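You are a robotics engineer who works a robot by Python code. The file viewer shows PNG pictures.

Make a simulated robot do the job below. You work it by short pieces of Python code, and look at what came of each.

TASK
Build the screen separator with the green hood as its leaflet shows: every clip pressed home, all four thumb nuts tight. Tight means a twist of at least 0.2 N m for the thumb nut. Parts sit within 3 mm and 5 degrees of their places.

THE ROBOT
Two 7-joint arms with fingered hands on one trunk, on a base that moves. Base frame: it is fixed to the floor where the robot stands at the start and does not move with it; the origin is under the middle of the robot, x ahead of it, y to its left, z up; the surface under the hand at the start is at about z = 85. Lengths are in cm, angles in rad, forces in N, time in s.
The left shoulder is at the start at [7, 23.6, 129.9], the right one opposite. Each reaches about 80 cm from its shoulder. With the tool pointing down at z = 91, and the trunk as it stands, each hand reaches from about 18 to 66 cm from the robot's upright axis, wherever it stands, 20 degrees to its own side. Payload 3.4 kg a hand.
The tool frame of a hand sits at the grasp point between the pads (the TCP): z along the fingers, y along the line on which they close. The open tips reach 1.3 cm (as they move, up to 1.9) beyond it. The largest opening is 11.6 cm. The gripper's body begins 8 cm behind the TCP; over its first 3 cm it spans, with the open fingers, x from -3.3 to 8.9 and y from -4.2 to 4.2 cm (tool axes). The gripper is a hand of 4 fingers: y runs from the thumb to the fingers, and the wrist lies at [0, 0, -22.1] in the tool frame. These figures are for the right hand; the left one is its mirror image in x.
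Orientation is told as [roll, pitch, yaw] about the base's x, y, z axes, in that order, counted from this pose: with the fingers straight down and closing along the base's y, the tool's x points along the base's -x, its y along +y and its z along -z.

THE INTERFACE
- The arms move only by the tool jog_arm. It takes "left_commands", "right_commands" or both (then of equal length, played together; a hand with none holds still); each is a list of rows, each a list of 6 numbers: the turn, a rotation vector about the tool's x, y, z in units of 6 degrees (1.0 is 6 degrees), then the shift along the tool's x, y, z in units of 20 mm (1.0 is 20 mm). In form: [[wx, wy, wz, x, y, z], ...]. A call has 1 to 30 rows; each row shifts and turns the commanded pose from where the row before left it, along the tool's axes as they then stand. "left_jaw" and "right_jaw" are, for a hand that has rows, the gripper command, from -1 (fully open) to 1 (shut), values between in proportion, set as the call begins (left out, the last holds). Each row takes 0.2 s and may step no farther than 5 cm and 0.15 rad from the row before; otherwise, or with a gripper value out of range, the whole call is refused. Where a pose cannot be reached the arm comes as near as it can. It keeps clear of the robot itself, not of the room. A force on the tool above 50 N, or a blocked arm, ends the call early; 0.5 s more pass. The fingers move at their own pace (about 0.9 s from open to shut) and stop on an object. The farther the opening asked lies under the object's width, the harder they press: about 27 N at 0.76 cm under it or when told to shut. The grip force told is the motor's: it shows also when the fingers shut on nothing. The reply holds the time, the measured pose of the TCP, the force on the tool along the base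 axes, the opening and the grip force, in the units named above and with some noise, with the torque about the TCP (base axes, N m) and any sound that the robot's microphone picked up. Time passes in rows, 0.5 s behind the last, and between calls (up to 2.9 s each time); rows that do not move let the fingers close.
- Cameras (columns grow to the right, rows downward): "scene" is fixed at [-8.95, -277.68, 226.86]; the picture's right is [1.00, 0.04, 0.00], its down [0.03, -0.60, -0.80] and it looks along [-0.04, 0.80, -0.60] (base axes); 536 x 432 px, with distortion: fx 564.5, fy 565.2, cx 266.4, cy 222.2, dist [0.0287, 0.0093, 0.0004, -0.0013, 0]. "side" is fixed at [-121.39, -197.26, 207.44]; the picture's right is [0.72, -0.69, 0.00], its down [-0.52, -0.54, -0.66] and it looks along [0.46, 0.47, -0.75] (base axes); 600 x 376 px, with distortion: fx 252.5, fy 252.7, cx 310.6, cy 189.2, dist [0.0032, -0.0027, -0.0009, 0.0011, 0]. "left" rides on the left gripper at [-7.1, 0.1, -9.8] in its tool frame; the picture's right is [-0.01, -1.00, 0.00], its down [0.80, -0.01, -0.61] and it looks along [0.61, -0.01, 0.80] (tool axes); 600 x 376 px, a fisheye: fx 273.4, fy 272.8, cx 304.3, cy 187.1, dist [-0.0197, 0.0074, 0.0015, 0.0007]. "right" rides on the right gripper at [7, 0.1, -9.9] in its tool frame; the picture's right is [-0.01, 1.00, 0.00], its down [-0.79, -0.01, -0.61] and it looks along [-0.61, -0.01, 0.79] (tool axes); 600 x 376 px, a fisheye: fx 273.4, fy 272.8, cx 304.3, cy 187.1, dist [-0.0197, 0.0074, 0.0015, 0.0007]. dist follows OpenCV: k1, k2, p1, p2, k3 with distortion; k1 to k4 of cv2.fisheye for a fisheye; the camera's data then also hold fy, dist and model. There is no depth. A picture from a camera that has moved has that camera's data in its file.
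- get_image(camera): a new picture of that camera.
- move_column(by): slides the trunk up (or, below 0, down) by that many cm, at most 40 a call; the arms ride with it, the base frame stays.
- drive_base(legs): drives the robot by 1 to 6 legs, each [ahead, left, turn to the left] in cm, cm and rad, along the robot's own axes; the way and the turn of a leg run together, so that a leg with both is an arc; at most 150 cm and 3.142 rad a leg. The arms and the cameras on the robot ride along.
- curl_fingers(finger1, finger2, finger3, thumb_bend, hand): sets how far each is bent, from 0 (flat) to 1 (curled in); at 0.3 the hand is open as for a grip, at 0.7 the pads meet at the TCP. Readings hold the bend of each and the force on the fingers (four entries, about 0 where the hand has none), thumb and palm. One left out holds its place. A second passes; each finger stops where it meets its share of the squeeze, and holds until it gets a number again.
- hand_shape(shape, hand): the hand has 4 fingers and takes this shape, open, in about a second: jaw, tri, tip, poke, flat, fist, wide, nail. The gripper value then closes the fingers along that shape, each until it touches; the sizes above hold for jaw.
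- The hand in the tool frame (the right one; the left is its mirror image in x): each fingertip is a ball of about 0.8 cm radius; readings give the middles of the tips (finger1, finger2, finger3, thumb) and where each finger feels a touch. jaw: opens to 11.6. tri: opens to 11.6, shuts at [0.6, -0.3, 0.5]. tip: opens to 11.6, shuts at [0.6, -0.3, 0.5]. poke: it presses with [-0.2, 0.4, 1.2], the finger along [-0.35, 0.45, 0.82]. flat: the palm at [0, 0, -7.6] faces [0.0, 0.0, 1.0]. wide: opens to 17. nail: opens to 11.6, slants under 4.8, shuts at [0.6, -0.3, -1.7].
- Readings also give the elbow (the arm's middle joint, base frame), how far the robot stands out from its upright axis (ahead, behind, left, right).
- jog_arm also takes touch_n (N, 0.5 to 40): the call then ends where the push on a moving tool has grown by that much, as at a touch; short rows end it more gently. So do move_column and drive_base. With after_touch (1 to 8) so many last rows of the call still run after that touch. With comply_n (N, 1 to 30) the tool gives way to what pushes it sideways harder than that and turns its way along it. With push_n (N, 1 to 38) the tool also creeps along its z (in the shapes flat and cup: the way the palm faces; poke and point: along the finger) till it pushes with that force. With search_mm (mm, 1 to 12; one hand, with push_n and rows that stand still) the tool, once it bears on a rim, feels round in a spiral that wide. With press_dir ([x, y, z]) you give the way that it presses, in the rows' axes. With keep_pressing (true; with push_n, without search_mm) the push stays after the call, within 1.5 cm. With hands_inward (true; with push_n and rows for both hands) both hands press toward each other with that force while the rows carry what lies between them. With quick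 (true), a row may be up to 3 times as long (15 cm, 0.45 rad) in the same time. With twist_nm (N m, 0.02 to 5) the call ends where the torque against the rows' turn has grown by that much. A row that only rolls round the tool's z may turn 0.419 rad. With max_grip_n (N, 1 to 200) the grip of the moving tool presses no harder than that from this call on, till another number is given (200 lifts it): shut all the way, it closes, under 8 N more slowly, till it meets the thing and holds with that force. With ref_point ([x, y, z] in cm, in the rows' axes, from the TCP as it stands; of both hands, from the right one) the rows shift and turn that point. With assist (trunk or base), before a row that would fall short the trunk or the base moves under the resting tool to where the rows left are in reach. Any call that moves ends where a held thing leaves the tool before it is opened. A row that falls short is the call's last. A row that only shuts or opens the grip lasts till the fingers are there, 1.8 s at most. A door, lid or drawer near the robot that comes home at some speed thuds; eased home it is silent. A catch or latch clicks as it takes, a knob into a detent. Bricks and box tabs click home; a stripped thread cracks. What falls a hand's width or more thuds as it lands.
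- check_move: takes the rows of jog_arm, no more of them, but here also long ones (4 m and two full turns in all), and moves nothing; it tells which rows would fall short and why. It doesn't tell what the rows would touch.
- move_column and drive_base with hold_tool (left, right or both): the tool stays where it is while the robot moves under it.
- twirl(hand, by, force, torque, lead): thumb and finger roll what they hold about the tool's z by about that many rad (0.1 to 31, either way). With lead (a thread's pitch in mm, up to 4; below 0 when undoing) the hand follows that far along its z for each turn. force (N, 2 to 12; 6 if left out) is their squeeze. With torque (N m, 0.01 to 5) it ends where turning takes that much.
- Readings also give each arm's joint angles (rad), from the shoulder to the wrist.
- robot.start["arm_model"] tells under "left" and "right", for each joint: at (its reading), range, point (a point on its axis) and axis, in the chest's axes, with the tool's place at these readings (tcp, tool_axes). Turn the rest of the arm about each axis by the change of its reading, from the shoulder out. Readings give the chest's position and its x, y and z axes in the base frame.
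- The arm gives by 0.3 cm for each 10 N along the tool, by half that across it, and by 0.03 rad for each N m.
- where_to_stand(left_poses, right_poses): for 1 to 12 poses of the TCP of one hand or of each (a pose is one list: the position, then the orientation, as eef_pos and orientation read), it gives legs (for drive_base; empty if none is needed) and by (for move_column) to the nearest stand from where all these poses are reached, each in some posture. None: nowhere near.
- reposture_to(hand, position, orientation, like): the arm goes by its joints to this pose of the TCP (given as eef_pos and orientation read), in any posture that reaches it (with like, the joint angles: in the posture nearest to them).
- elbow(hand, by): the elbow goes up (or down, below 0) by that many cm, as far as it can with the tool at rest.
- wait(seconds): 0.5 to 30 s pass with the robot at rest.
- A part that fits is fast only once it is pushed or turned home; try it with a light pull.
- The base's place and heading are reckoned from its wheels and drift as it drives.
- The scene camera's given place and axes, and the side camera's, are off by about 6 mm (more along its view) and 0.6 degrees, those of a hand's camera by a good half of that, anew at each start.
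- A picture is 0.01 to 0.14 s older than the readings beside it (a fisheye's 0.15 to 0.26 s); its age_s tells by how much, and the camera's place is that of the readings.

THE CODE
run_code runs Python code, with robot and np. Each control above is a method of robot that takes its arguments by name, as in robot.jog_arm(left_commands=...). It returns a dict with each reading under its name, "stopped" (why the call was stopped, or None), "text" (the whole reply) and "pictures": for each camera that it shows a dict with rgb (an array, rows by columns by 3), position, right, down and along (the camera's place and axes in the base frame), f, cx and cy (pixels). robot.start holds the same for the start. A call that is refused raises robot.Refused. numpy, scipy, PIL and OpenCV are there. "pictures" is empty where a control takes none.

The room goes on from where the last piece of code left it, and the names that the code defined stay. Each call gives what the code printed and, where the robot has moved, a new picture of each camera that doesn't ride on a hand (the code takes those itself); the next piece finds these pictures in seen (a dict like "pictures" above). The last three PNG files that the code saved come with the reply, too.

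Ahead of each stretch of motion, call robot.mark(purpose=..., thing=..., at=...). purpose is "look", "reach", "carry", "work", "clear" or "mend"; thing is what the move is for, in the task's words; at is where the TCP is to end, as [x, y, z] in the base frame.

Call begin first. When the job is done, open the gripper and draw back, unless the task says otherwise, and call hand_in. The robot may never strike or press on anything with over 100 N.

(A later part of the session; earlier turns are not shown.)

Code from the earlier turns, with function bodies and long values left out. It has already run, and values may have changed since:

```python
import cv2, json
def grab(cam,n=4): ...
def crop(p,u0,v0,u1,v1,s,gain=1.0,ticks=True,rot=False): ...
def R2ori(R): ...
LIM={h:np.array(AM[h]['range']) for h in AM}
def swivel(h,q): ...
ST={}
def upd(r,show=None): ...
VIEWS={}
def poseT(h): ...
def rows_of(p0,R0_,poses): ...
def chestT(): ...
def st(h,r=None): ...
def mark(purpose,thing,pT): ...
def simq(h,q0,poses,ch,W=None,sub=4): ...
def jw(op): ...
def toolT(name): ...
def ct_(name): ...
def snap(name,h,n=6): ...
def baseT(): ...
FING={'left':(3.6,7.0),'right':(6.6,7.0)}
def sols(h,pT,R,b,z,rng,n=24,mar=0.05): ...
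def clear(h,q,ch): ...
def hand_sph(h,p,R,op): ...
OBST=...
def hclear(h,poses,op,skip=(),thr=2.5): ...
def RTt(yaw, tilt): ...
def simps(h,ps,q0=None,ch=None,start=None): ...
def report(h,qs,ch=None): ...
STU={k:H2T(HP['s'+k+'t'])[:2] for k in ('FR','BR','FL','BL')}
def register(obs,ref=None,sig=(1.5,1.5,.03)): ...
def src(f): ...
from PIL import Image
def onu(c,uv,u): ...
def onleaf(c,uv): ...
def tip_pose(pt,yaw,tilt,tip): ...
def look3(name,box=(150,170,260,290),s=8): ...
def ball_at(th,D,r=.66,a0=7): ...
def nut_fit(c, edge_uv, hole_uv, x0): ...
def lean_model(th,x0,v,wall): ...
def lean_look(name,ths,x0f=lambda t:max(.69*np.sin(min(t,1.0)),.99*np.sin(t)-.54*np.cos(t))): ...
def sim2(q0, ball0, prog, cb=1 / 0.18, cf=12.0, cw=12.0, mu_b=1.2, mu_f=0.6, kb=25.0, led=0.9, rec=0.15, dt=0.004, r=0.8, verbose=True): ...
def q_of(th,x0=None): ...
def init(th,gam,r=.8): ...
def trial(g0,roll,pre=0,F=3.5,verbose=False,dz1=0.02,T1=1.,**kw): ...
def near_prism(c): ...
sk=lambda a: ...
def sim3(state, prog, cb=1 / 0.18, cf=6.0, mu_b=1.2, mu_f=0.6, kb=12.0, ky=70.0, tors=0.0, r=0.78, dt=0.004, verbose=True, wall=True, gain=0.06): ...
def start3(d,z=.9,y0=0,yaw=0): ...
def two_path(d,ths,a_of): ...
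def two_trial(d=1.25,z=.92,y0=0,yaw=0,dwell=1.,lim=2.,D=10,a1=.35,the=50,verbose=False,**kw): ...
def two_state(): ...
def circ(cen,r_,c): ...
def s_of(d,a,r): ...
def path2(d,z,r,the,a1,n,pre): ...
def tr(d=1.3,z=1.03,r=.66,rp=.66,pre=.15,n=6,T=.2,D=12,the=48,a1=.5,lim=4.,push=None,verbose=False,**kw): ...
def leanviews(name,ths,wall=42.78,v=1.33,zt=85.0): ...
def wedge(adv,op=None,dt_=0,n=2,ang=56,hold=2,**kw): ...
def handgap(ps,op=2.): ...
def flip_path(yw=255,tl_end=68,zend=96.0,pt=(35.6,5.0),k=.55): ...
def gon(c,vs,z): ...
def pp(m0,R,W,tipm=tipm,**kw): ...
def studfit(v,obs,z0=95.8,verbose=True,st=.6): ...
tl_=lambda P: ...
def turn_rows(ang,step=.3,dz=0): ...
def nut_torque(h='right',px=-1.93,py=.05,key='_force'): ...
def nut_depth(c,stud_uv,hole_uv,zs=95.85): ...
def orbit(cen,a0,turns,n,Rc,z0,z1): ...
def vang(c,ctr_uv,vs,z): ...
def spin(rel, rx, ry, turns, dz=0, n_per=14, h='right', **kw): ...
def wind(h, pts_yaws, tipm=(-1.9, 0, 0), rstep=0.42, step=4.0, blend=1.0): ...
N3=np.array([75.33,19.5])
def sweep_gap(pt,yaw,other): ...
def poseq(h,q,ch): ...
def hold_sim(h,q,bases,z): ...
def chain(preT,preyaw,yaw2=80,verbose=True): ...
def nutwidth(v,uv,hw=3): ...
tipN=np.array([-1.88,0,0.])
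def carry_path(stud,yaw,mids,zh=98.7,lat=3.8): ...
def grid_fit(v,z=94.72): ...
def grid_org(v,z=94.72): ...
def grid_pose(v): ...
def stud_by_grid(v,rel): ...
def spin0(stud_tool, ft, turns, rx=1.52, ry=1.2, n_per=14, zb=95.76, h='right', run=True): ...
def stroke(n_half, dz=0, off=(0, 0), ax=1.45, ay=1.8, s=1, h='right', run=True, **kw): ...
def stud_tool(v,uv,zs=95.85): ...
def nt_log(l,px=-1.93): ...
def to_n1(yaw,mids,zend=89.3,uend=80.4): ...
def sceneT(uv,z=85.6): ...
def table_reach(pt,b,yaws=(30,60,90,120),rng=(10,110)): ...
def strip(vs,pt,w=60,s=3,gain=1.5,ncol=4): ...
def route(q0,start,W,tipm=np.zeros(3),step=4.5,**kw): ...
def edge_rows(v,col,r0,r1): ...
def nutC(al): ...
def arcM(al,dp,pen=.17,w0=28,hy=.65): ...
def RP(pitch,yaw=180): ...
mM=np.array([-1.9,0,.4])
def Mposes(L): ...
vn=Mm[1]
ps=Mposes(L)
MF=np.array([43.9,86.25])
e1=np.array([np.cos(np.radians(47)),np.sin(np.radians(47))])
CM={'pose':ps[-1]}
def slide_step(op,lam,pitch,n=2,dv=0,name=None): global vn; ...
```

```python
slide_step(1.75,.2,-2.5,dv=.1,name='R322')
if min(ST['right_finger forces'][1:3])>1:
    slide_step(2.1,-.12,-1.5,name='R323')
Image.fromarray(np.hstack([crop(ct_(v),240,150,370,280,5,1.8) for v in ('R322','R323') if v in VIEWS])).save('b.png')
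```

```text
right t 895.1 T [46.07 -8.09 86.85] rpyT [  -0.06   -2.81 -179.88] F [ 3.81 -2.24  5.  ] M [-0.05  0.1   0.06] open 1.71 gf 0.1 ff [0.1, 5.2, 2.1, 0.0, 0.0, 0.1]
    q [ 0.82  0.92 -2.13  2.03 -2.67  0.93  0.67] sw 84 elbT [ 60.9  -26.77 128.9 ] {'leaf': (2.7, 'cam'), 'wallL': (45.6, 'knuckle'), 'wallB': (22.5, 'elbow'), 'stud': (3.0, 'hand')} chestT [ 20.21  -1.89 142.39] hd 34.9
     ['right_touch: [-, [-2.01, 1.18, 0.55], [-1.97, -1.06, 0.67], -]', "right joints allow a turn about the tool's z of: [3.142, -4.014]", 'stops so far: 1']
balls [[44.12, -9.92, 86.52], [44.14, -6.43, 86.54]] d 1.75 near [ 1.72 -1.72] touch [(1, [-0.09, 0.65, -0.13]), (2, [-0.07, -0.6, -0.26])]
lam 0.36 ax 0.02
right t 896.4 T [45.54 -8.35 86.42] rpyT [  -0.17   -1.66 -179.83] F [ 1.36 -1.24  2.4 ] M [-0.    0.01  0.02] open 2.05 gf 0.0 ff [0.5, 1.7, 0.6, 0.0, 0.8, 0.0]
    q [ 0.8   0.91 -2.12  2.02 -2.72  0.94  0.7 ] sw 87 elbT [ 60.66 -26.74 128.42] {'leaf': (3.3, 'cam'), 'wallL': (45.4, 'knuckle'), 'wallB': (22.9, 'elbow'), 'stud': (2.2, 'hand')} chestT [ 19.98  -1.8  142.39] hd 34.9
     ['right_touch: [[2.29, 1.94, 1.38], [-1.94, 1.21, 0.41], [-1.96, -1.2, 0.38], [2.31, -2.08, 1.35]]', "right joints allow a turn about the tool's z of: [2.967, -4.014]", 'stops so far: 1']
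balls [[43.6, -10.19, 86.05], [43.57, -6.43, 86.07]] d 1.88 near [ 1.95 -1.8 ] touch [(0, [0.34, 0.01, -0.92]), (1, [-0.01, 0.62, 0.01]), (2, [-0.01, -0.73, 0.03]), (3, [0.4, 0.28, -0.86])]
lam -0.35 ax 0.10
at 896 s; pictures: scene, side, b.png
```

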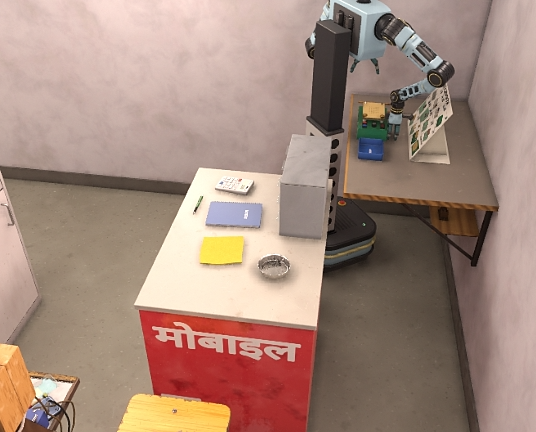

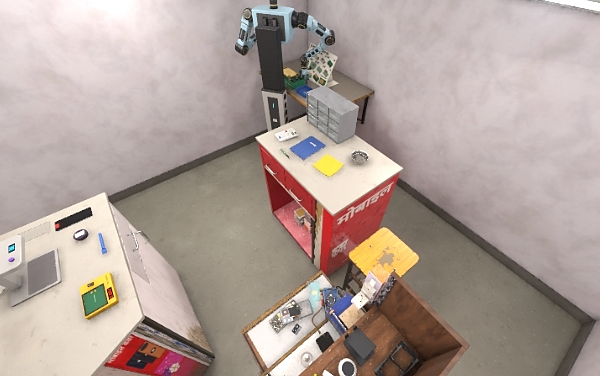

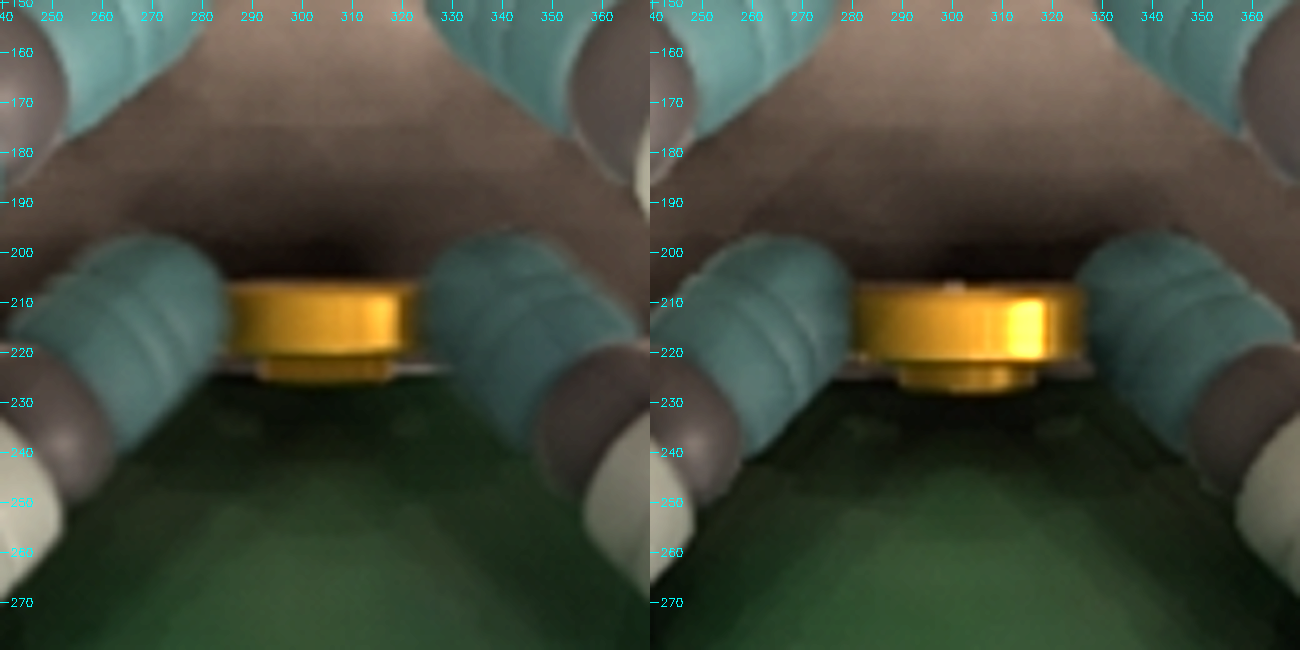

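```python
pc,Rc=CM['pose']
r=upd(robot.jog_arm(right_commands=[[0,0,0,.01,0,-.03],[0]*6,[0]*6,[0]*6],right_jaw=1,max_grip_n=14),'right'); Mm=two_state()
snap('R324','right'); Image.fromarray(crop(ct_('R324'),240,150,370,280,5,1.8)).save('b.png')
p,R=poseT('right'); m0=p+R@mM; FING['right']=(1.8,5.7)
for yf,pf in ((262,75),(262,68),(250,75),(275,75)):
    W=[(m0+[.8,0,1.0],180,0),((45.5,-7,93),186,4),((43,-3,100),205,22),((37.5,2,99.5),245,58),((35.4,3.3,97.6),yf,pf),((35.4,3.3,96.5),yf,pf)]
    ps=pp(m0,R,W,tipm=mM,step=3.5,rstep=.146,blend=1.5); qs=np.array(simps('right',ps))
    err=max(np.linalg.norm(poseq('right',q_,chestT())[0]-a[0]) for q_,a in zip(qs,ps))
    print(yf,pf,len(ps),'err %.1f'%err,qs[-1].round(2),[round(swivel('right',q_)) for q_ in qs[::3]],min(clear('right',q_,chestT())['leaf'] for q_ in qs),hclear('right',ps[2:],2.,skip=('nutA','nut3'),thr=1.5),robot.check_move(right_commands=rows_of(p,R,ps))['text'][:120].replace('\n',' '))
```

```text
right t 898.2 T [45.58 -8.03 86.57] rpyT [  -0.17   -1.66 -179.83] F [ 0.21 -0.07  2.2 ] M [-0.01  0.05 -0.02] open 0.22 gf 13.6 ff [0.1, 9.8, 10.3, 0.0, 0.0, 0.0]
    q [ 0.8   0.91 -2.12  2.02 -2.72  0.94  0.7 ] sw 87 elbT [ 60.75 -26.88 127.98] {'leaf': (3.4, 'cam'), 'wallL': (45.4, 'knuckle'), 'wallB': (23.0, 'elbow'), 'stud': (2.1, 'hand')} chestT [ 19.97  -1.76 142.38] hd 34.9
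    STOPPED: stopped in row 4 (right hand): the held thing left the tool; the commanded pose is now the measured one
     ['left_mean force: [0.16, -0.06, -0.12]', 'right_mean force: [0.14, 0.51, 2.12]', 'right_touch: [-, [-1.73, 1.11, 1.11], [-1.59, -1.14, 1.14], -]', "right joints allow a turn about the tool's z of: [2.967, -4.014]", 'stops so far: 1', 'stopped in row 4 (right hand): the held thing left the tool; the commanded pose is now the measured one']
balls [[43.65, -9.13, 86.39], [43.68, -6.91, 86.41]] d 1.11 near [ 0.66 -0.41] touch [(1, [0.16, -0.01, -0.89]), (2, [0.27, 0.02, -0.93])]
262 75 16 err 19.4 [ 1.67 -0.34 -2.55  2.47 -2.83  1.98  1.04] [88, 95, 98, 95, 76, 62] (4.0, 'cam') {'gold': 1.01} right hand would fall short: row 7, 8, 9, 10, 11, 12, 13, 14, 15, 16 (row 7: joint 3, 4, 5 at its end (1 is at the shoul
262 68 16 err 15.6 [ 1.54 -0.31 -2.51  2.48 -2.84  1.98  0.89] [88, 94, 101, 98, 81, 76] (4.0, 'cam') {'gold': 1.0} right hand would fall short: row 7, 8, 9, 10, 11, 12, 13, 14, 15, 16 (row 7: joint 3, 4, 5 at its end (1 is at the shoul
250 75 15 err 21.8 [ 1.73 -0.31 -2.54  2.47 -2.84  1.98  1.11] [88, 95, 99, 95, 71] (4.1, 'cam') {'gold': 1.01} right hand would fall short: row 7, 8, 9, 10, 11, 12, 13, 14, 15 (row 7: joint 3, 4, 5 at its end (1 is at the shoulder)
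275 75 17 err 15.9 [ 1.56 -0.31 -2.54  2.47 -2.84  1.98  0.85] [88, 95, 99, 95, 79, 73] (4.1, 'cam') {'gold': 1.01} right hand would fall short: row 7, 8, 9, 10, 11, 12, 13, 14, 15, 16, 17 (row 7: joint 3, 4, 5 at its end (1 is at the s
at 898 s; pictures: scene, side, b.png
```

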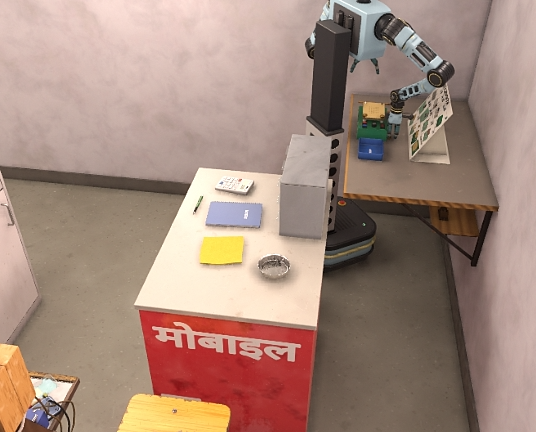

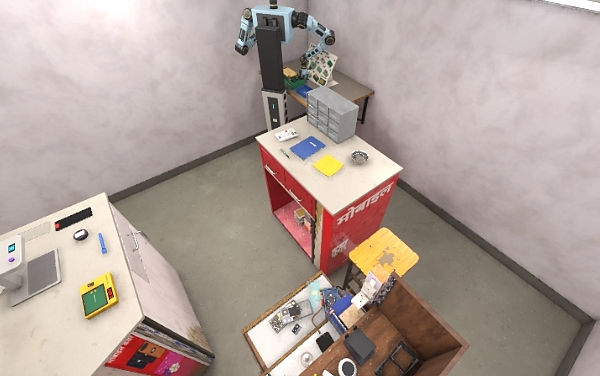

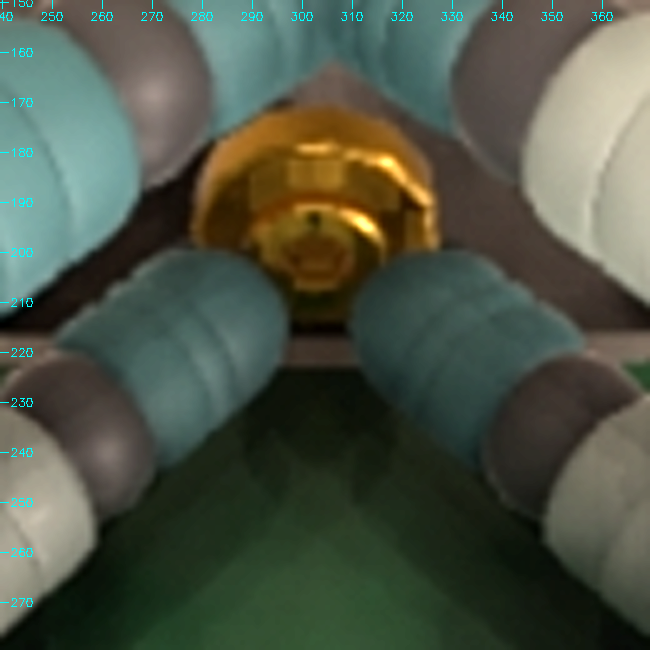

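```python
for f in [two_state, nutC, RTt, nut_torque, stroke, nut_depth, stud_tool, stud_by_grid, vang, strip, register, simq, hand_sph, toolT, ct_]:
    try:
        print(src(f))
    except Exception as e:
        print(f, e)
print(MF,e1,vn,mM,tipN,N3,STU)
st('right'); two_state()
p=grab('right'); Image.fromarray(cv2.resize(p['rgb'],None,fx=2,fy=2,interpolation=cv2.INTER_CUBIC)).save('a.png')
Image.fromarray(crop(p,250,150,360,260,8,1.4)).save('b.png')
```

```text
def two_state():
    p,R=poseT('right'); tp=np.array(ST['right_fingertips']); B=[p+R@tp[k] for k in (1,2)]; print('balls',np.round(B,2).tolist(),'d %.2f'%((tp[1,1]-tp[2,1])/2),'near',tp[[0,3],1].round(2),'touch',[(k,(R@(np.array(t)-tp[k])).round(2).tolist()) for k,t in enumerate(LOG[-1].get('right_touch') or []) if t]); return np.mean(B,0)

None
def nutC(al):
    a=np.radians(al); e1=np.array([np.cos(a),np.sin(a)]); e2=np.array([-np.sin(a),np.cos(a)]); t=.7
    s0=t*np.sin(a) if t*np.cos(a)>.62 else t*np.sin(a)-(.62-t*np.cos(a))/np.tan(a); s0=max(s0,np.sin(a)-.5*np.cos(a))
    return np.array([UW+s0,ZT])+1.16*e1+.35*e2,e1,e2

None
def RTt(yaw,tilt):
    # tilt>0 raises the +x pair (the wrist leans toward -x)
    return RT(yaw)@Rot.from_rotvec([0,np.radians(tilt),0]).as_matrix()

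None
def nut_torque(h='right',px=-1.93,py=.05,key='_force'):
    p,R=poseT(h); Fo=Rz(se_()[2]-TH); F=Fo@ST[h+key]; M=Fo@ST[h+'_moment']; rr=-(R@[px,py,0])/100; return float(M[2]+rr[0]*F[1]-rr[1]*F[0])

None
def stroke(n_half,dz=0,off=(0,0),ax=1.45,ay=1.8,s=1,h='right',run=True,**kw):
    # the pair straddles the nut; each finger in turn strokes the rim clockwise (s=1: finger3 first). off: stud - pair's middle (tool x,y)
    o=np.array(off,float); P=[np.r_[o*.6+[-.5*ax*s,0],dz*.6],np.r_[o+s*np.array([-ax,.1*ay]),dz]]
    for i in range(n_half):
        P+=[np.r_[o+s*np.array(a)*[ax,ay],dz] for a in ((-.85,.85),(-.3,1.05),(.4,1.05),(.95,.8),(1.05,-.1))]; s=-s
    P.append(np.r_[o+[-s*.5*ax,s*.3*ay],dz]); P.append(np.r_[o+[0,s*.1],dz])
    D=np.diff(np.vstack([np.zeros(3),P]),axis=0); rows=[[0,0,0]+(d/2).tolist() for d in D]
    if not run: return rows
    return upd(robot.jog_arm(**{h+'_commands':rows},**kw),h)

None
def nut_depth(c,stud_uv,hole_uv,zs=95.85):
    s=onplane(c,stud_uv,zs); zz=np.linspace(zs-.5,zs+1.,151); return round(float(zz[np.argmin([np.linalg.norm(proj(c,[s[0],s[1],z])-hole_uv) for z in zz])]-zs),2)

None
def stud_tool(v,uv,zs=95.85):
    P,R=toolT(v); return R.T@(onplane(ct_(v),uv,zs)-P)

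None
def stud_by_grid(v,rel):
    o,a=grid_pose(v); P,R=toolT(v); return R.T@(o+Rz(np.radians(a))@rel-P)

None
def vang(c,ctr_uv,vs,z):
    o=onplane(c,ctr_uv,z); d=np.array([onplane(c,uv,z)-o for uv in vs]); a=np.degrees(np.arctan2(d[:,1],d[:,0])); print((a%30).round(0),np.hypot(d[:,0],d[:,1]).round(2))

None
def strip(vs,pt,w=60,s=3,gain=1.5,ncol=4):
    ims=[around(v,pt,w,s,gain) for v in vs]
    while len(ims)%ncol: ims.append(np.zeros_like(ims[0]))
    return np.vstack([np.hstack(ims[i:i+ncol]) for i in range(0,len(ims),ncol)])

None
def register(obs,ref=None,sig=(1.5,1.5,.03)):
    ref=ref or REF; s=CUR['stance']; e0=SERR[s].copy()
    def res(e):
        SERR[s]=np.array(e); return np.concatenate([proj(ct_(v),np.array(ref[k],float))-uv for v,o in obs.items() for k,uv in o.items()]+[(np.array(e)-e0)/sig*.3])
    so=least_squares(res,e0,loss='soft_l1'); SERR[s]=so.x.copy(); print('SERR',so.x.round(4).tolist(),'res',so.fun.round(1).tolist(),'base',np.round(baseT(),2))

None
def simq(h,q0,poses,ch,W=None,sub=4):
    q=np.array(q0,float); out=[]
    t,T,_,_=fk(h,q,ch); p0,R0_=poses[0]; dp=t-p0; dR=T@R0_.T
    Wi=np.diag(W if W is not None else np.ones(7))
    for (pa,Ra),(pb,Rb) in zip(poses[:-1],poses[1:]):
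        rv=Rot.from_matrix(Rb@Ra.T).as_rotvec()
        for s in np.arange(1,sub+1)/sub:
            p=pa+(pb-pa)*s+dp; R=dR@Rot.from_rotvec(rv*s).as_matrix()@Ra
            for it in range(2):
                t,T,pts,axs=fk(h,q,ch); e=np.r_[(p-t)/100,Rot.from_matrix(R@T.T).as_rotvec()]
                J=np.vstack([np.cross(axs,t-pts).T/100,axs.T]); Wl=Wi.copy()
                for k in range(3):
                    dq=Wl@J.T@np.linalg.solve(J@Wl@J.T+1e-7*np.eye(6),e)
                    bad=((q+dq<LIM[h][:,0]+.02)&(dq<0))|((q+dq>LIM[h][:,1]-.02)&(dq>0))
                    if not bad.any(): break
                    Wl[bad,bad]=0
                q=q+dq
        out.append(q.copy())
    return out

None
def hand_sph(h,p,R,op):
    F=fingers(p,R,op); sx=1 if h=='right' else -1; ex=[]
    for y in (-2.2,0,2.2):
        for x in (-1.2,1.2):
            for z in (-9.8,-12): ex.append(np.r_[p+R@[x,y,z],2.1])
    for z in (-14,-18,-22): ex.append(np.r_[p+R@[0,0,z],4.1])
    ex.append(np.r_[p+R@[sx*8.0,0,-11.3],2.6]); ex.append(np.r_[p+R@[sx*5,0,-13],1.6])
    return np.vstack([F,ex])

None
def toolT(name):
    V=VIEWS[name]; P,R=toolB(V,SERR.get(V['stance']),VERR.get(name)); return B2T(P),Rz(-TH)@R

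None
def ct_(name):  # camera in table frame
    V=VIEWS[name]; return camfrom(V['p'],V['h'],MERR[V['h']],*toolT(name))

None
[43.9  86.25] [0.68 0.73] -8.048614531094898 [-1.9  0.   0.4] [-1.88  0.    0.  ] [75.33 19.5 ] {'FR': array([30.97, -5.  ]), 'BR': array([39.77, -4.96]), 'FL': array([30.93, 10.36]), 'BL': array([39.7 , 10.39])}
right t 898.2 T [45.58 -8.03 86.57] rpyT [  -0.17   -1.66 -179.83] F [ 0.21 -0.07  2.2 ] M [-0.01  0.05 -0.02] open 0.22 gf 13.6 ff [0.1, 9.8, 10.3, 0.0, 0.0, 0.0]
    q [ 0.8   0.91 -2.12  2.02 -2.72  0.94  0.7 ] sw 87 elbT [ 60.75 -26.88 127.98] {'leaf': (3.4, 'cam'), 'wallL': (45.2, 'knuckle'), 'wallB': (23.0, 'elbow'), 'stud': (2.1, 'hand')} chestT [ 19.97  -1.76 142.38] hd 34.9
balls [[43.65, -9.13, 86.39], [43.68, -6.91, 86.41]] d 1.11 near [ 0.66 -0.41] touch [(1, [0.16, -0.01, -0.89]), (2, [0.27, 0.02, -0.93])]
at 898 s; pictures: a.png, b.png
```

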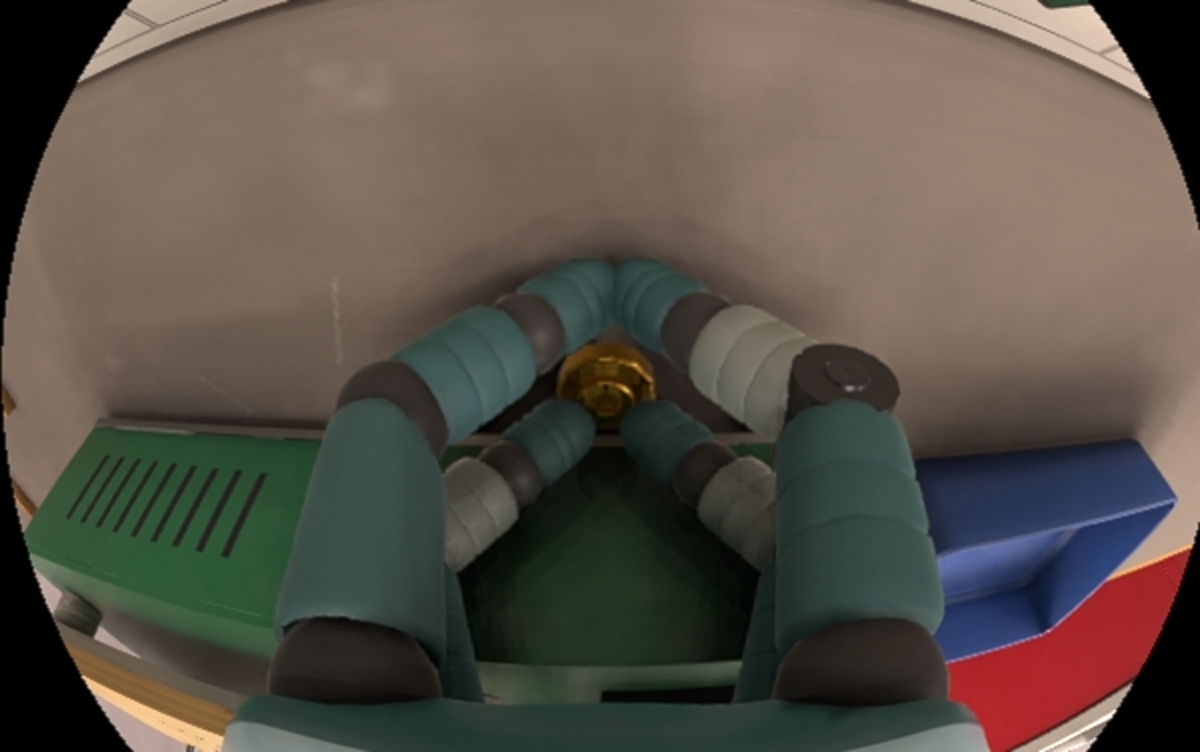

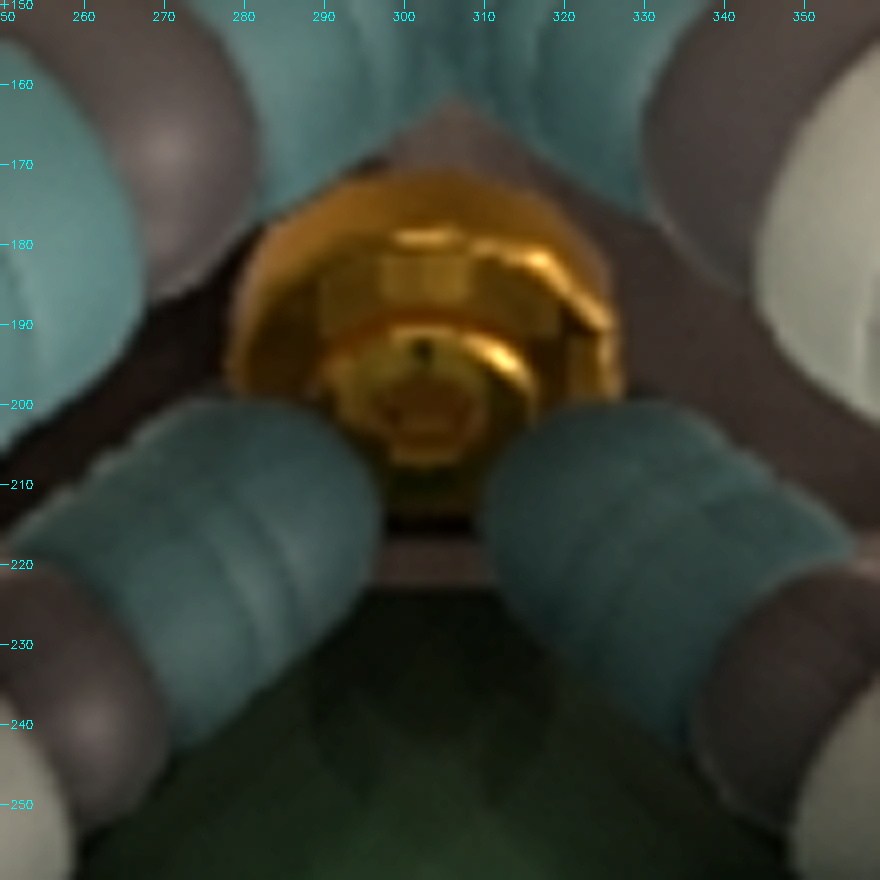

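```python
import time
t0=time.time()
print(LIM['right'].round(2).tolist())
b=baseT(); print(b)
B2=(20.0,-1.8,34.9)
for tz in (142.4,135,128):
  for pt in [(35.4,3.3),(35.4,7.)]:
    for yaw in (220,240,260,280,300,320,340):
        Rr=RTt(yaw,70); pT=np.r_[pt,96.4]-Rr@mM
        o,ch=sols('right',pT,Rr,B2,tz,(-90,150),n=18,mar=.05)
        print(tz,pt,yaw,[(s,clear('right',q,ch)['leaf'][0],'+' if q[5]>0 else '-') for s,q in o][:10])
print(time.time()-t0)
```

```text
[[-1.15, 2.97], [-0.4, 2.57], [-2.57, 2.57], [0.03, 2.51], [-2.86, 2.86], [-2.01, 2.01], [-3.0, 3.0]]
(np.float64(19.521283169366807), np.float64(-1.817813035545377), np.float64(34.87254063706797))
142.4 (35.4, 3.3) 220 [(-80, 20.0, '-'), (-80, 20.0, '+')]
142.4 (35.4, 3.3) 240 [(-80, 19.6, '-'), (-80, 19.6, '+')]
142.4 (35.4, 3.3) 260 [(-80, 18.0, '+')]
142.4 (35.4, 3.3) 280 [(120, 12.3, '-'), (120, 12.3, '+'), (140, 16.2, '-'), (140, 16.2, '+')]
142.4 (35.4, 3.3) 300 [(60, 13.0, '-'), (60, 13.0, '+'), (80, 13.5, '+'), (100, 13.6, '-'), (100, 13.6, '+'), (100, 13.6, '-'), (100, 13.6, '+'), (120, 13.6, '-'), (120, 13.6, '+'), (140, 13.6, '-')]
142.4 (35.4, 3.3) 320 [(60, 8.8, '+'), (80, 8.8, '-'), (80, 8.8, '+'), (100, 8.8, '-'), (100, 8.8, '+'), (120, 8.9, '-'), (120, 8.9, '+'), (120, 8.9, '-'), (120, 8.9, '+'), (140, 8.9, '-')]
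142.4 (35.4, 3.3) 340 [(60, 5.7, '+'), (80, 5.7, '-'), (80, 5.7, '+'), (100, 5.8, '-'), (100, 5.8, '+'), (120, 5.8, '-'), (120, 5.8, '+'), (140, 5.8, '-'), (140, 5.8, '+')]
142.4 (35.4, 7.0) 220 [(-80, 20.0, '-'), (-80, 20.0, '+')]
142.4 (35.4, 7.0) 240 [(-80, 19.6, '+')]
142.4 (35.4, 7.0) 260 [(-80, 18.0, '-'), (-80, 18.0, '+')]
142.4 (35.4, 7.0) 280 [(120, 11.3, '-'), (120, 11.3, '+'), (140, 14.5, '-'), (140, 14.5, '+')]
142.4 (35.4, 7.0) 300 [(80, 12.3, '-'), (80, 12.3, '+'), (100, 13.5, '+'), (120, 13.6, '-'), (120, 13.6, '+'), (120, 13.6, '-'), (120, 13.6, '+'), (140, 13.6, '-'), (140, 13.6, '+')]
142.4 (35.4, 7.0) 320 [(60, 8.8, '-'), (60, 8.8, '+'), (80, 8.8, '+'), (100, 8.8, '-'), (100, 8.8, '+'), (120, 8.8, '-'), (120, 8.8, '+'), (140, 8.9, '-'), (140, 8.9, '+')]
142.4 (35.4, 7.0) 340 [(60, 5.7, '+'), (80, 5.7, '-'), (80, 5.7, '+'), (100, 5.7, '-'), (100, 5.7, '+'), (120, 5.8, '-'), (120, 5.8, '+'), (140, 5.8, '-'), (140, 5.8, '+')]
135 (35.4, 3.3) 220 []
135 (35.4, 3.3) 240 []
135 (35.4, 3.3) 260 []
135 (35.4, 3.3) 280 [(120, 8.5, '-'), (120, 8.5, '+'), (140, 13.5, '-'), (140, 13.5, '+')]
135 (35.4, 3.3) 300 [(60, 10.6, '-'), (60, 10.6, '+'), (80, 13.6, '+'), (100, 13.6, '-'), (100, 13.6, '+'), (100, 13.6, '-'), (100, 13.6, '+'), (120, 13.6, '-'), (120, 13.6, '+'), (140, 13.6, '-')]
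135 (35.4, 3.3) 320 [(60, 8.8, '+'), (80, 8.9, '-'), (80, 8.9, '+'), (100, 8.9, '-'), (100, 8.9, '+'), (120, 8.9, '-'), (140, 8.9, '-')]
135 (35.4, 3.3) 340 [(60, 5.8, '+'), (80, 5.8, '-'), (80, 5.8, '+'), (100, 5.8, '-'), (100, 5.8, '+'), (120, 5.8, '-'), (140, 5.8, '-')]
135 (35.4, 7.0) 220 []
135 (35.4, 7.0) 240 []
135 (35.4, 7.0) 260 []
135 (35.4, 7.0) 280 [(120, 7.2, '-'), (120, 7.2, '+'), (140, 11.4, '-'), (140, 11.4, '+')]
135 (35.4, 7.0) 300 [(80, 8.9, '-'), (80, 8.9, '+'), (100, 11.4, '+'), (120, 13.6, '-'), (120, 13.6, '-'), (140, 13.6, '-')]
135 (35.4, 7.0) 320 [(80, 8.4, '+'), (100, 8.9, '-'), (100, 8.9, '+'), (120, 8.9, '-'), (140, 8.9, '-')]
135 (35.4, 7.0) 340 [(60, 5.8, '+'), (80, 5.8, '-'), (80, 5.8, '+'), (100, 5.8, '-'), (100, 5.8, '+'), (120, 5.8, '-'), (140, 5.8, '-')]
128 (35.4, 3.3) 220 []
128 (35.4, 3.3) 240 []
128 (35.4, 3.3) 260 []
128 (35.4, 3.3) 280 []
128 (35.4, 3.3) 300 []
128 (35.4, 3.3) 320 [(80, 8.5, '-'), (80, 8.5, '+'), (100, 8.9, '-'), (120, 8.9, '-'), (140, 8.9, '-')]
128 (35.4, 3.3) 340 [(80, 5.7, '-'), (80, 5.7, '+'), (100, 5.3, '-'), (120, 5.8, '-'), (140, 5.8, '-')]
128 (35.4, 7.0) 220 []
128 (35.4, 7.0) 240 []
128 (35.4, 7.0) 260 []
128 (35.4, 7.0) 280 []
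128 (35.4, 7.0) 300 []
128 (35.4, 7.0) 320 [(80, 6.0, '-'), (80, 6.0, '+'), (100, 6.8, '-'), (120, 8.9, '-'), (140, 8.9, '-'), (140, 8.9, '+')]
128 (35.4, 7.0) 340 [(60, 5.8, '+'), (80, 4.9, '-'), (80, 4.9, '+'), (100, 3.0, '-'), (120, 5.1, '-'), (140, 5.8, '-')]
0.8167378902435303
at 898 s; pictures: none, as the robot has not moved
```

```python
q0=np.array(ST['right_joint angles']); start=poseT('right')
for yaw in (295,305,315):
    W=[((44.6,vn,88.5),180,0),((46.5,vn+.5,93),190,0),((46,-4,99.5),235,8),((41,1,100.5),yaw-15,35),((35.6,3.3,97.6),yaw,66),((35.4,3.3,96.5),yaw,72)]
    ps,qs=route(q0,start,W,tipm=mM,blend=2.)
    report('right',qs); print('  handgap',handgap(ps))
    c=robot.check_move(right_commands=rows_of(*start,ps)); print('  ',c['text'][:300])
print(OBST.keys())
```

```text
20 sw [88, 85, 86, 88, 90, 91, 92, 92, 102, 101, 101, 101, 101, 101, 101, 101, 101, 101, 101, 101]
   leaf [(4.1, 'ca'), (4.8, 'ca'), (5.9, 'ca'), (7.2, 'ca'), (8.2, 'ti'), (9.0, 'ti'), (9.9, 'ti'), (10.8, 'ti'), (11.5, 'kn'), (11.7, 'kn'), (12.1, 'kn'), (12.1, 'kn'), (12.1, 'kn'), (12.1, 'kn'), (12.1, 'kn'), (12.1, 'kn'), (12.1, 'kn'), (12.1, 'kn'), (12.1, 'kn'), (12.1, 'kn')]
   wall (19.5, 'elbow') q [ 0.99  1.05 -2.07  2.49 -2.82  1.1  -0.42] {'hood': 0.26, 'disp': 1.86, 'gold': 1.0}
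right [0.99, 1.05, -2.07, 2.49, -2.82, 1.1, -0.42] sw 101 {'wallL': (35.3, 'cam'), 'leaf': (4.1, 'cam')} margin 0.02 j4 minq2 0.95 minq4 2.10
  handgap 19.7
   right hand would fall short: row 10, 11, 12, 13, 14, 15, 16, 17, 18, 19, 20 (row 10: joint 4, 5 at its end (1 is at the shoulder); short by 0.4 cm and 0.035 rad; another posture of the arm reaches the last pose; with assist the robot looks for a place from which the rows are in reach)
right fingerti
21 sw [88, 85, 86, 88, 90, 91, 92, 92, 101, 100, 100, 100, 100, 100, 100, 100, 100, 100, 100, 100, 51]
   leaf [(4.1, 'ca'), (4.8, 'ca'), (5.9, 'ca'), (7.3, 'ca'), (8.2, 'ti'), (9.0, 'ti'), (9.9, 'ti'), (10.8, 'ti'), (11.4, 'kn'), (11.8, 'kn'), (11.9, 'kn'), (11.9, 'kn'), (11.9, 'kn'), (11.9, 'kn'), (11.9, 'kn'), (11.9, 'kn'), (11.9, 'kn'), (11.9, 'kn'), (11.9, 'kn'), (11.9, 'kn'), (11.8, 'fo')]
   wall (19.5, 'elbow') q [ 0.89  0.91 -2.37  1.91 -2.37 -0.55 -1.93] {'hood': 0.27, 'disp': 1.86, 'gold': 1.0}
right [0.89, 0.91, -2.37, 1.91, -2.37, -0.55, -1.93] sw 51 {'wallL': (35.9, 'cam'), 'leaf': (4.1, 'cam')} margin 0.02 j4 minq2 0.91 minq4 1.91
  handgap 19.6
   right hand would fall short: row 11, 20, 21 (row 11: joint 4, 5 at its end (1 is at the shoulder); short by 0.8 cm and 0.087 rad; another posture of the arm reaches the last pose; with assist the robot looks for a place from which the rows are in reach)
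right fingertips at the last pose, as now bent
22 sw [88, 85, 86, 88, 90, 91, 92, 92, 99, 100, 114, 122, 109, 101, 95, 92, 87, 79, 70, 63, 57, 53]
   leaf [(4.1, 'ca'), (4.8, 'ca'), (5.9, 'ca'), (7.3, 'ca'), (8.3, 'ti'), (9.1, 'ti'), (9.9, 'ti'), (10.8, 'kn'), (11.3, 'kn'), (11.7, 'kn'), (12.2, 'kn'), (12.4, 'kn'), (13.1, 'kn'), (13.7, 'kn'), (14.4, 'kn'), (15.0, 'kn'), (15.4, 'kn'), (15.8, 'kn'), (14.7, 'fo'), (12.9, 'fo'), (11.0, 'wr'), (9.7, 'wr')]
   wall (19.5, 'elbow') q [ 1.    0.85 -2.42  1.86 -2.65 -0.55 -1.64] {'hood': 0.27, 'disp': 1.87, 'gold': 1.0}
right [1.0, 0.85, -2.42, 1.86, -2.65, -0.55, -1.64] sw 53 {'wallL': (36.1, 'cam'), 'leaf': (4.1, 'cam')} margin 0.02 j5 minq2 0.85 minq4 1.86
  handgap 19.5
   every row is in reach
right fingertips at the last pose, as now bent (base frame): [[35.5, 0.8, 100.1], [36.6, 0.0, 96.5], [34.9, -1.4, 96.5], [34.6, 0.1, 100.1]]
dict_keys(['hood', 'disp', 'bin', 'nutA', 'nut3', 'gold', 'red', 'sFL', 'sFR', 'sBL', 'sBR', 'knob', 'blue', 'spFR', 'spBL', 'spFL', 'spBR'])
at 898 s; pictures: scene, side
```

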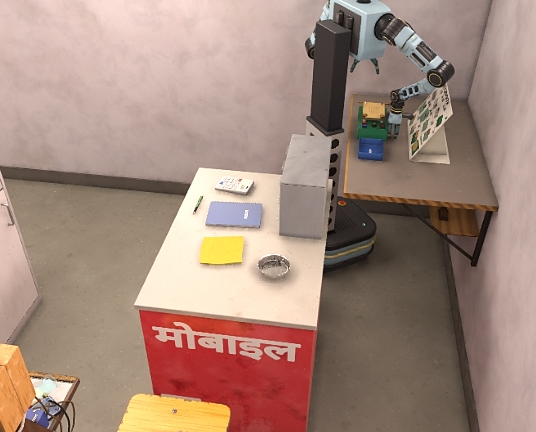

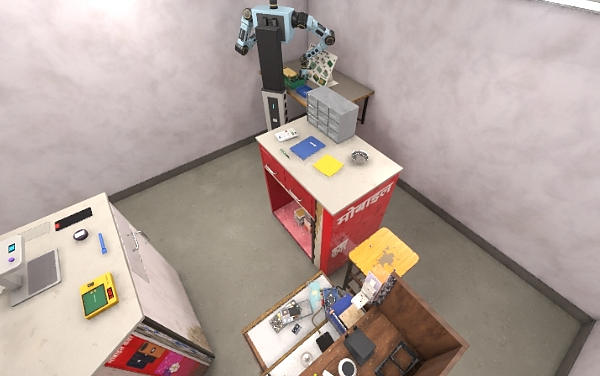

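```python
def flipW(yaw,mid,end=(35.4,3.3),pe=72):
    return [((44.6,vn,88.5),180,0),((46.5,vn+.5,93),190,0),((46,-3,99),240,0),((42,3,99.5),)+mid,((end[0]+.3,end[1],97.8),yaw,pe-7),((end[0],end[1],96.5),yaw,pe)]
for yaw,mid in [(315,(310,15)),(320,(325,15)),(325,(330,25)),(330,(320,20))]:
    ps,qs=route(q0,start,flipW(yaw,mid),tipm=mM,blend=2.)
    report('right',qs); print('  handgap',handgap(ps)); print(np.array(qs)[6:,[3,4,5,6]].round(2).T)
    c=robot.check_move(right_commands=rows_of(*start,ps)); print('  ',c['text'][:200])
```

```text
25 sw [88, 85, 86, 87, 88, 88, 89, 88, 88, 88, 88, 87, 86, 85, 83, 81, 79, 78, 77, 76, 73, 70, 66, 62, 59]
   leaf [(4.1, 'ca'), (4.8, 'ca'), (5.6, 'ca'), (6.6, 'ca'), (7.7, 'ca'), (8.5, 'ti'), (9.1, 'kn'), (9.7, 'kn'), (10.3, 'kn'), (10.9, 'kn'), (11.6, 'kn'), (12.4, 'kn'), (12.7, 'kn'), (13.1, 'kn'), (13.6, 'kn'), (14.2, 'kn'), (14.8, 'kn'), (15.3, 'kn'), (15.6, 'kn'), (15.9, 'kn'), (15.2, 'fo'), (14.0, 'fo'), (12.8, 'fo'), (11.0, 'wr'), (9.7, 'wr')]
   wall (17.5, 'elbow') q [ 0.9   0.91 -2.29  1.86 -2.83 -0.52 -1.5 ] {'hood': 0.26, 'disp': 1.86, 'gold': 1.0}
right [0.9, 0.91, -2.29, 1.86, -2.83, -0.52, -1.5] sw 59 {'wallL': (31.3, 'cam'), 'leaf': (4.1, 'cam')} margin 0.02 j5 minq2 0.59 minq4 1.86
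  handgap 13.4
[[ 2.35  2.36  2.37  2.38  2.38  2.39  2.39  2.39  2.38  2.38  2.37  2.37  2.37  2.33  2.28  2.2   2.1   1.96  1.86]
 [-2.44 -2.4  -2.39 -2.41 -2.43 -2.44 -2.46 -2.46 -2.47 -2.47 -2.46 -2.53 -2.65 -2.75 -2.83 -2.84 -2.84 -2.84 -2.83]
 [ 1.16  1.18  1.17  1.15  1.12  1.08  1.05  1.01  0.96  0.91  0.86  0.75  0.58  0.4   0.21  0.02 -0.18 -0.4  -0.52]
 [-0.08 -0.19 -0.29 -0.38 -0.48 -0.58 -0.68 -0.78 -0.88 -0.98 -1.09 -1.15 -1.19 -1.23 -1.27 -1.36 -1.43 -1.48 -1.5 ]]
   every row is in reach
right fingertips at the last pose, as now bent (base frame): [[35.5, 0.8, 100.1], [36.7, 0.0, 96.5], [34.9, -1.4, 96.5], [34.6, 0.1, 100.1]]
26 sw [88, 85, 86, 87, 88, 89, 89, 88, 88, 87, 87, 86, 84, 83, 81, 79, 77, 74, 72, 71, 69, 66, 64, 61, 58, 56]
   leaf [(4.1, 'ca'), (4.8, 'ca'), (5.6, 'ca'), (6.7, 'ca'), (7.9, 'ca'), (8.6, 'ti'), (9.3, 'kn'), (9.9, 'kn'), (10.4, 'kn'), (11.0, 'kn'), (11.6, 'kn'), (12.2, 'kn'), (12.5, 'kn'), (12.9, 'kn'), (13.4, 'kn'), (13.9, 'kn'), (14.5, 'kn'), (15.2, 'kn'), (15.8, 'kn'), (16.0, 'kn'), (16.2, 'kn'), (14.9, 'fo'), (13.7, 'fo'), (12.1, 'fo'), (10.0, 'wr'), (8.6, 'wr')]
   wall (17.3, 'elbow') q [ 1.02  0.83 -2.4   1.84 -2.83 -0.56 -1.46] {'hood': 0.3, 'disp': 1.88, 'gold': 1.0}
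right [1.02, 0.83, -2.4, 1.84, -2.83, -0.56, -1.46] sw 56 {'wallL': (31.5, 'cam'), 'leaf': (4.1, 'cam')} margin 0.02 j3 minq2 0.54 minq4 1.84
  handgap 13.9
[[ 2.35  2.36  2.37  2.38  2.38  2.38  2.38  2.38  2.37  2.37  2.36  2.35  2.34  2.34  2.3   2.25  2.18  2.07  1.94  1.84]
 [-2.43 -2.39 -2.39 -2.4  -2.41 -2.42 -2.42 -2.41 -2.4  -2.39 -2.37 -2.35 -2.36 -2.44 -2.49 -2.49 -2.05 -2.84 -2.84 -2.83]
 [ 1.17  1.18  1.17  1.14  1.1   1.07  1.03  0.99  0.94  0.89  0.84  0.78  0.69  0.53  0.35  0.15 -0.03 -0.23 -0.44 -0.56]
 [-0.1  -0.22 -0.32 -0.43 -0.54 -0.64 -0.75 -0.87 -0.98 -1.1  -1.21 -1.33 -1.42 -1.47 -1.53 -1.6  -2.1  -1.39 -1.44 -1.46]]
   every row is in reach
right fingertips at the last pose, as now bent (base frame): [[35.4, 0.8, 100.1], [36.6, 0.1, 96.5], [35.0, -1.4, 96.5], [34.6, 0.1, 100.1]]
26 sw [88, 85, 86, 87, 88, 88, 89, 88, 88, 87, 86, 85, 83, 81, 79, 76, 73, 69, 64, 64, 64, 63, 96, 104, 111, 114]
   leaf [(4.1, 'ca'), (4.8, 'ca'), (5.6, 'ca'), (6.6, 'ca'), (7.8, 'ca'), (8.6, 'ti'), (9.2, 'kn'), (9.8, 'kn'), (10.3, 'kn'), (10.8, 'kn'), (11.3, 'kn'), (11.8, 'kn'), (12.0, 'kn'), (12.3, 'kn'), (12.7, 'kn'), (13.1, 'kn'), (13.6, 'kn'), (14.2, 'kn'), (14.8, 'kn'), (15.4, 'kn'), (15.7, 'kn'), (14.3, 'fo'), (12.9, 'wr'), (13.6, 'el'), (12.7, 'el'), (12.3, 'el')]
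   wall (17.2, 'elbow') q [ 0.52  0.94 -1.59  2.22 -1.51  0.55 -2.96] {'hood': 0.28, 'disp': 1.87, 'gold': 1.0}
right [0.52, 0.94, -1.59, 2.22, -1.51, 0.55, -2.96] sw 114 {'wallL': (31.4, 'knuckle'), 'leaf': (4.1, 'cam')} margin 0.02 j3 minq2 0.61 minq4 2.11
  handgap 15.9
[[ 2.35  2.36  2.38  2.39  2.39  2.4   2.4   2.39  2.39  2.38  2.37  2.35  2.33  2.3   2.27  2.21  2.15  2.17  2.2   2.22]
 [-2.43 -2.39 -2.39 -2.42 -2.44 -2.45 -2.46 -2.46 -2.45 -2.43 -2.4  -2.36 -2.32 -2.24 -2.14 -1.7  -1.53 -1.51 -1.51 -1.51]
 [ 1.17  1.18  1.16  1.11  1.06  1.01  0.95  0.88  0.82  0.74  0.67  0.59  0.5   0.43  0.28  0.15  0.6   0.55  0.55  0.55]
 [-0.09 -0.2  -0.31 -0.42 -0.53 -0.64 -0.76 -0.88 -1.01 -1.13 -1.26 -1.38 -1.5  -1.69 -1.9  -2.42 -2.96 -2.96 -2.96 -2.96]]
   right hand would fall short: row 24, 25, 26 (row 24: joint 7 at its end (1 is at the shoulder); short by 1.0 cm and 0.14 rad; another posture of the arm reaches the last pose; with assist the robot lo
25 sw [88, 85, 86, 87, 88, 89, 89, 88, 88, 87, 87, 86, 84, 82, 80, 78, 75, 72, 68, 66, 64, 86, 111, 116, 118]
   leaf [(4.1, 'ca'), (4.8, 'ca'), (5.6, 'ca'), (6.7, 'ca'), (7.9, 'ca'), (8.6, 'ti'), (9.3, 'kn'), (9.9, 'kn'), (10.4, 'kn'), (11.0, 'kn'), (11.7, 'kn'), (12.2, 'kn'), (12.5, 'kn'), (12.8, 'kn'), (13.3, 'kn'), (13.8, 'kn'), (14.4, 'kn'), (15.1, 'kn'), (15.5, 'kn'), (15.8, 'kn'), (14.5, 'fo'), (12.8, 'wr'), (14.8, 'el'), (14.8, 'el'), (14.8, 'el')]
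   wall (17.3, 'elbow') q [ 0.2   1.04 -1.21  2.34 -1.57  0.77 -2.97] {'hood': 0.3, 'disp': 1.88, 'gold': 1.0}
right [0.2, 1.04, -1.21, 2.34, -1.57, 0.77, -2.97] sw 118 {'wallL': (32.0, 'cam'), 'leaf': (4.1, 'cam')} margin 0.02 j3 minq2 0.60 minq4 2.11
  handgap 14.8
[[ 2.35  2.36  2.38  2.38  2.39  2.39  2.4   2.39  2.39  2.38  2.37  2.36  2.33  2.29  2.22  2.13  2.21  2.3   2.34]
 [-2.43 -2.39 -2.4  -2.42 -2.44 -2.46 -2.47 -2.47 -2.47 -2.46 -2.44 -2.42 -2.44 -2.38 -1.89 -1.4  -1.57 -1.57 -1.57]
 [ 1.17  1.18  1.16  1.12  1.08  1.03  0.98  0.92  0.86  0.8   0.73  0.66  0.48  0.3   0.14  0.46  0.77  0.77  0.77]
 [-0.1  -0.22 -0.32 -0.42 -0.53 -0.64 -0.75 -0.86 -0.98 -1.09 -1.21 -1.33 -1.42 -1.59 -2.18 -2.97 -2.97 -2.97 -2.97]]
   right hand would fall short: row 23, 24, 25 (row 23: joint 7 at its end (1 is at the shoulder); short by 0.9 cm and 0.122 rad; another posture of the arm reaches the last pose; with assist the robot l
at 898 s; pictures: scene, side
```

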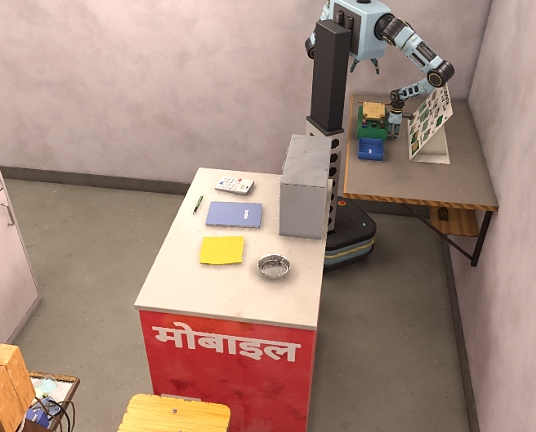

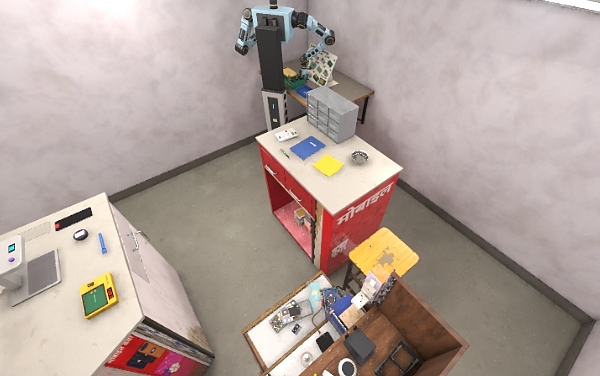

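```python
pc,Rc=poseT('right'); Mc=pc+Rc@mM; print(Mc)
mark('mend','thumb nut',np.array([46.5,vn,86.1])-RP(9)@mM)
ps=Mposes([(43.72,86.55,-1.5),(43.8,87.0,-1),(44.1,87.4,0),(45.1,87.45,3),(46.1,87.4,7),(46.55,87.0,9),(46.55,86.5,9),(46.5,86.15,9)])
r=upd(robot.jog_arm(right_commands=rows_of(pc,Rc,ps),right_jaw=jw(.45)),'right'); CM['pose']=ps[-1]
two_state(); p=snap('R325','right')
Image.fromarray(crop(p,250,160,360,270,8,1.5)).save('a.png')
```

```text
[43.66 -8.03 86.23]
right t 900.2 T [48.38 -8.27 87.02] rpyT [  -0.17    9.11 -179.94] F [-0.97 -1.13 -0.5 ] M [ 0.01 -0.01  0.02] open 0.34 gf 0.0 ff [0.0, 0.0, 0.0, 0.0, 0.0, 0.0]
    q [ 1.04  0.72 -2.45  2.03 -2.86  1.04  1.07] sw 76 elbT [ 63.22 -20.85 129.59] {'leaf': (3.5, 'tip'), 'wallL': (45.3, 'knuckle'), 'wallB': (20.6, 'elbow'), 'stud': (3.0, 'hand')} chestT [ 19.95  -1.81 142.42] hd 34.9
     ["right joints allow a turn about the tool's z of: [1.92, -4.189]", 'stops so far: 1']
balls [[46.54, -9.33, 86.21], [46.63, -7.15, 86.28]] d 1.09 near [ 1.05 -0.94] touch []
at 900 s; pictures: scene, side, a.png
```

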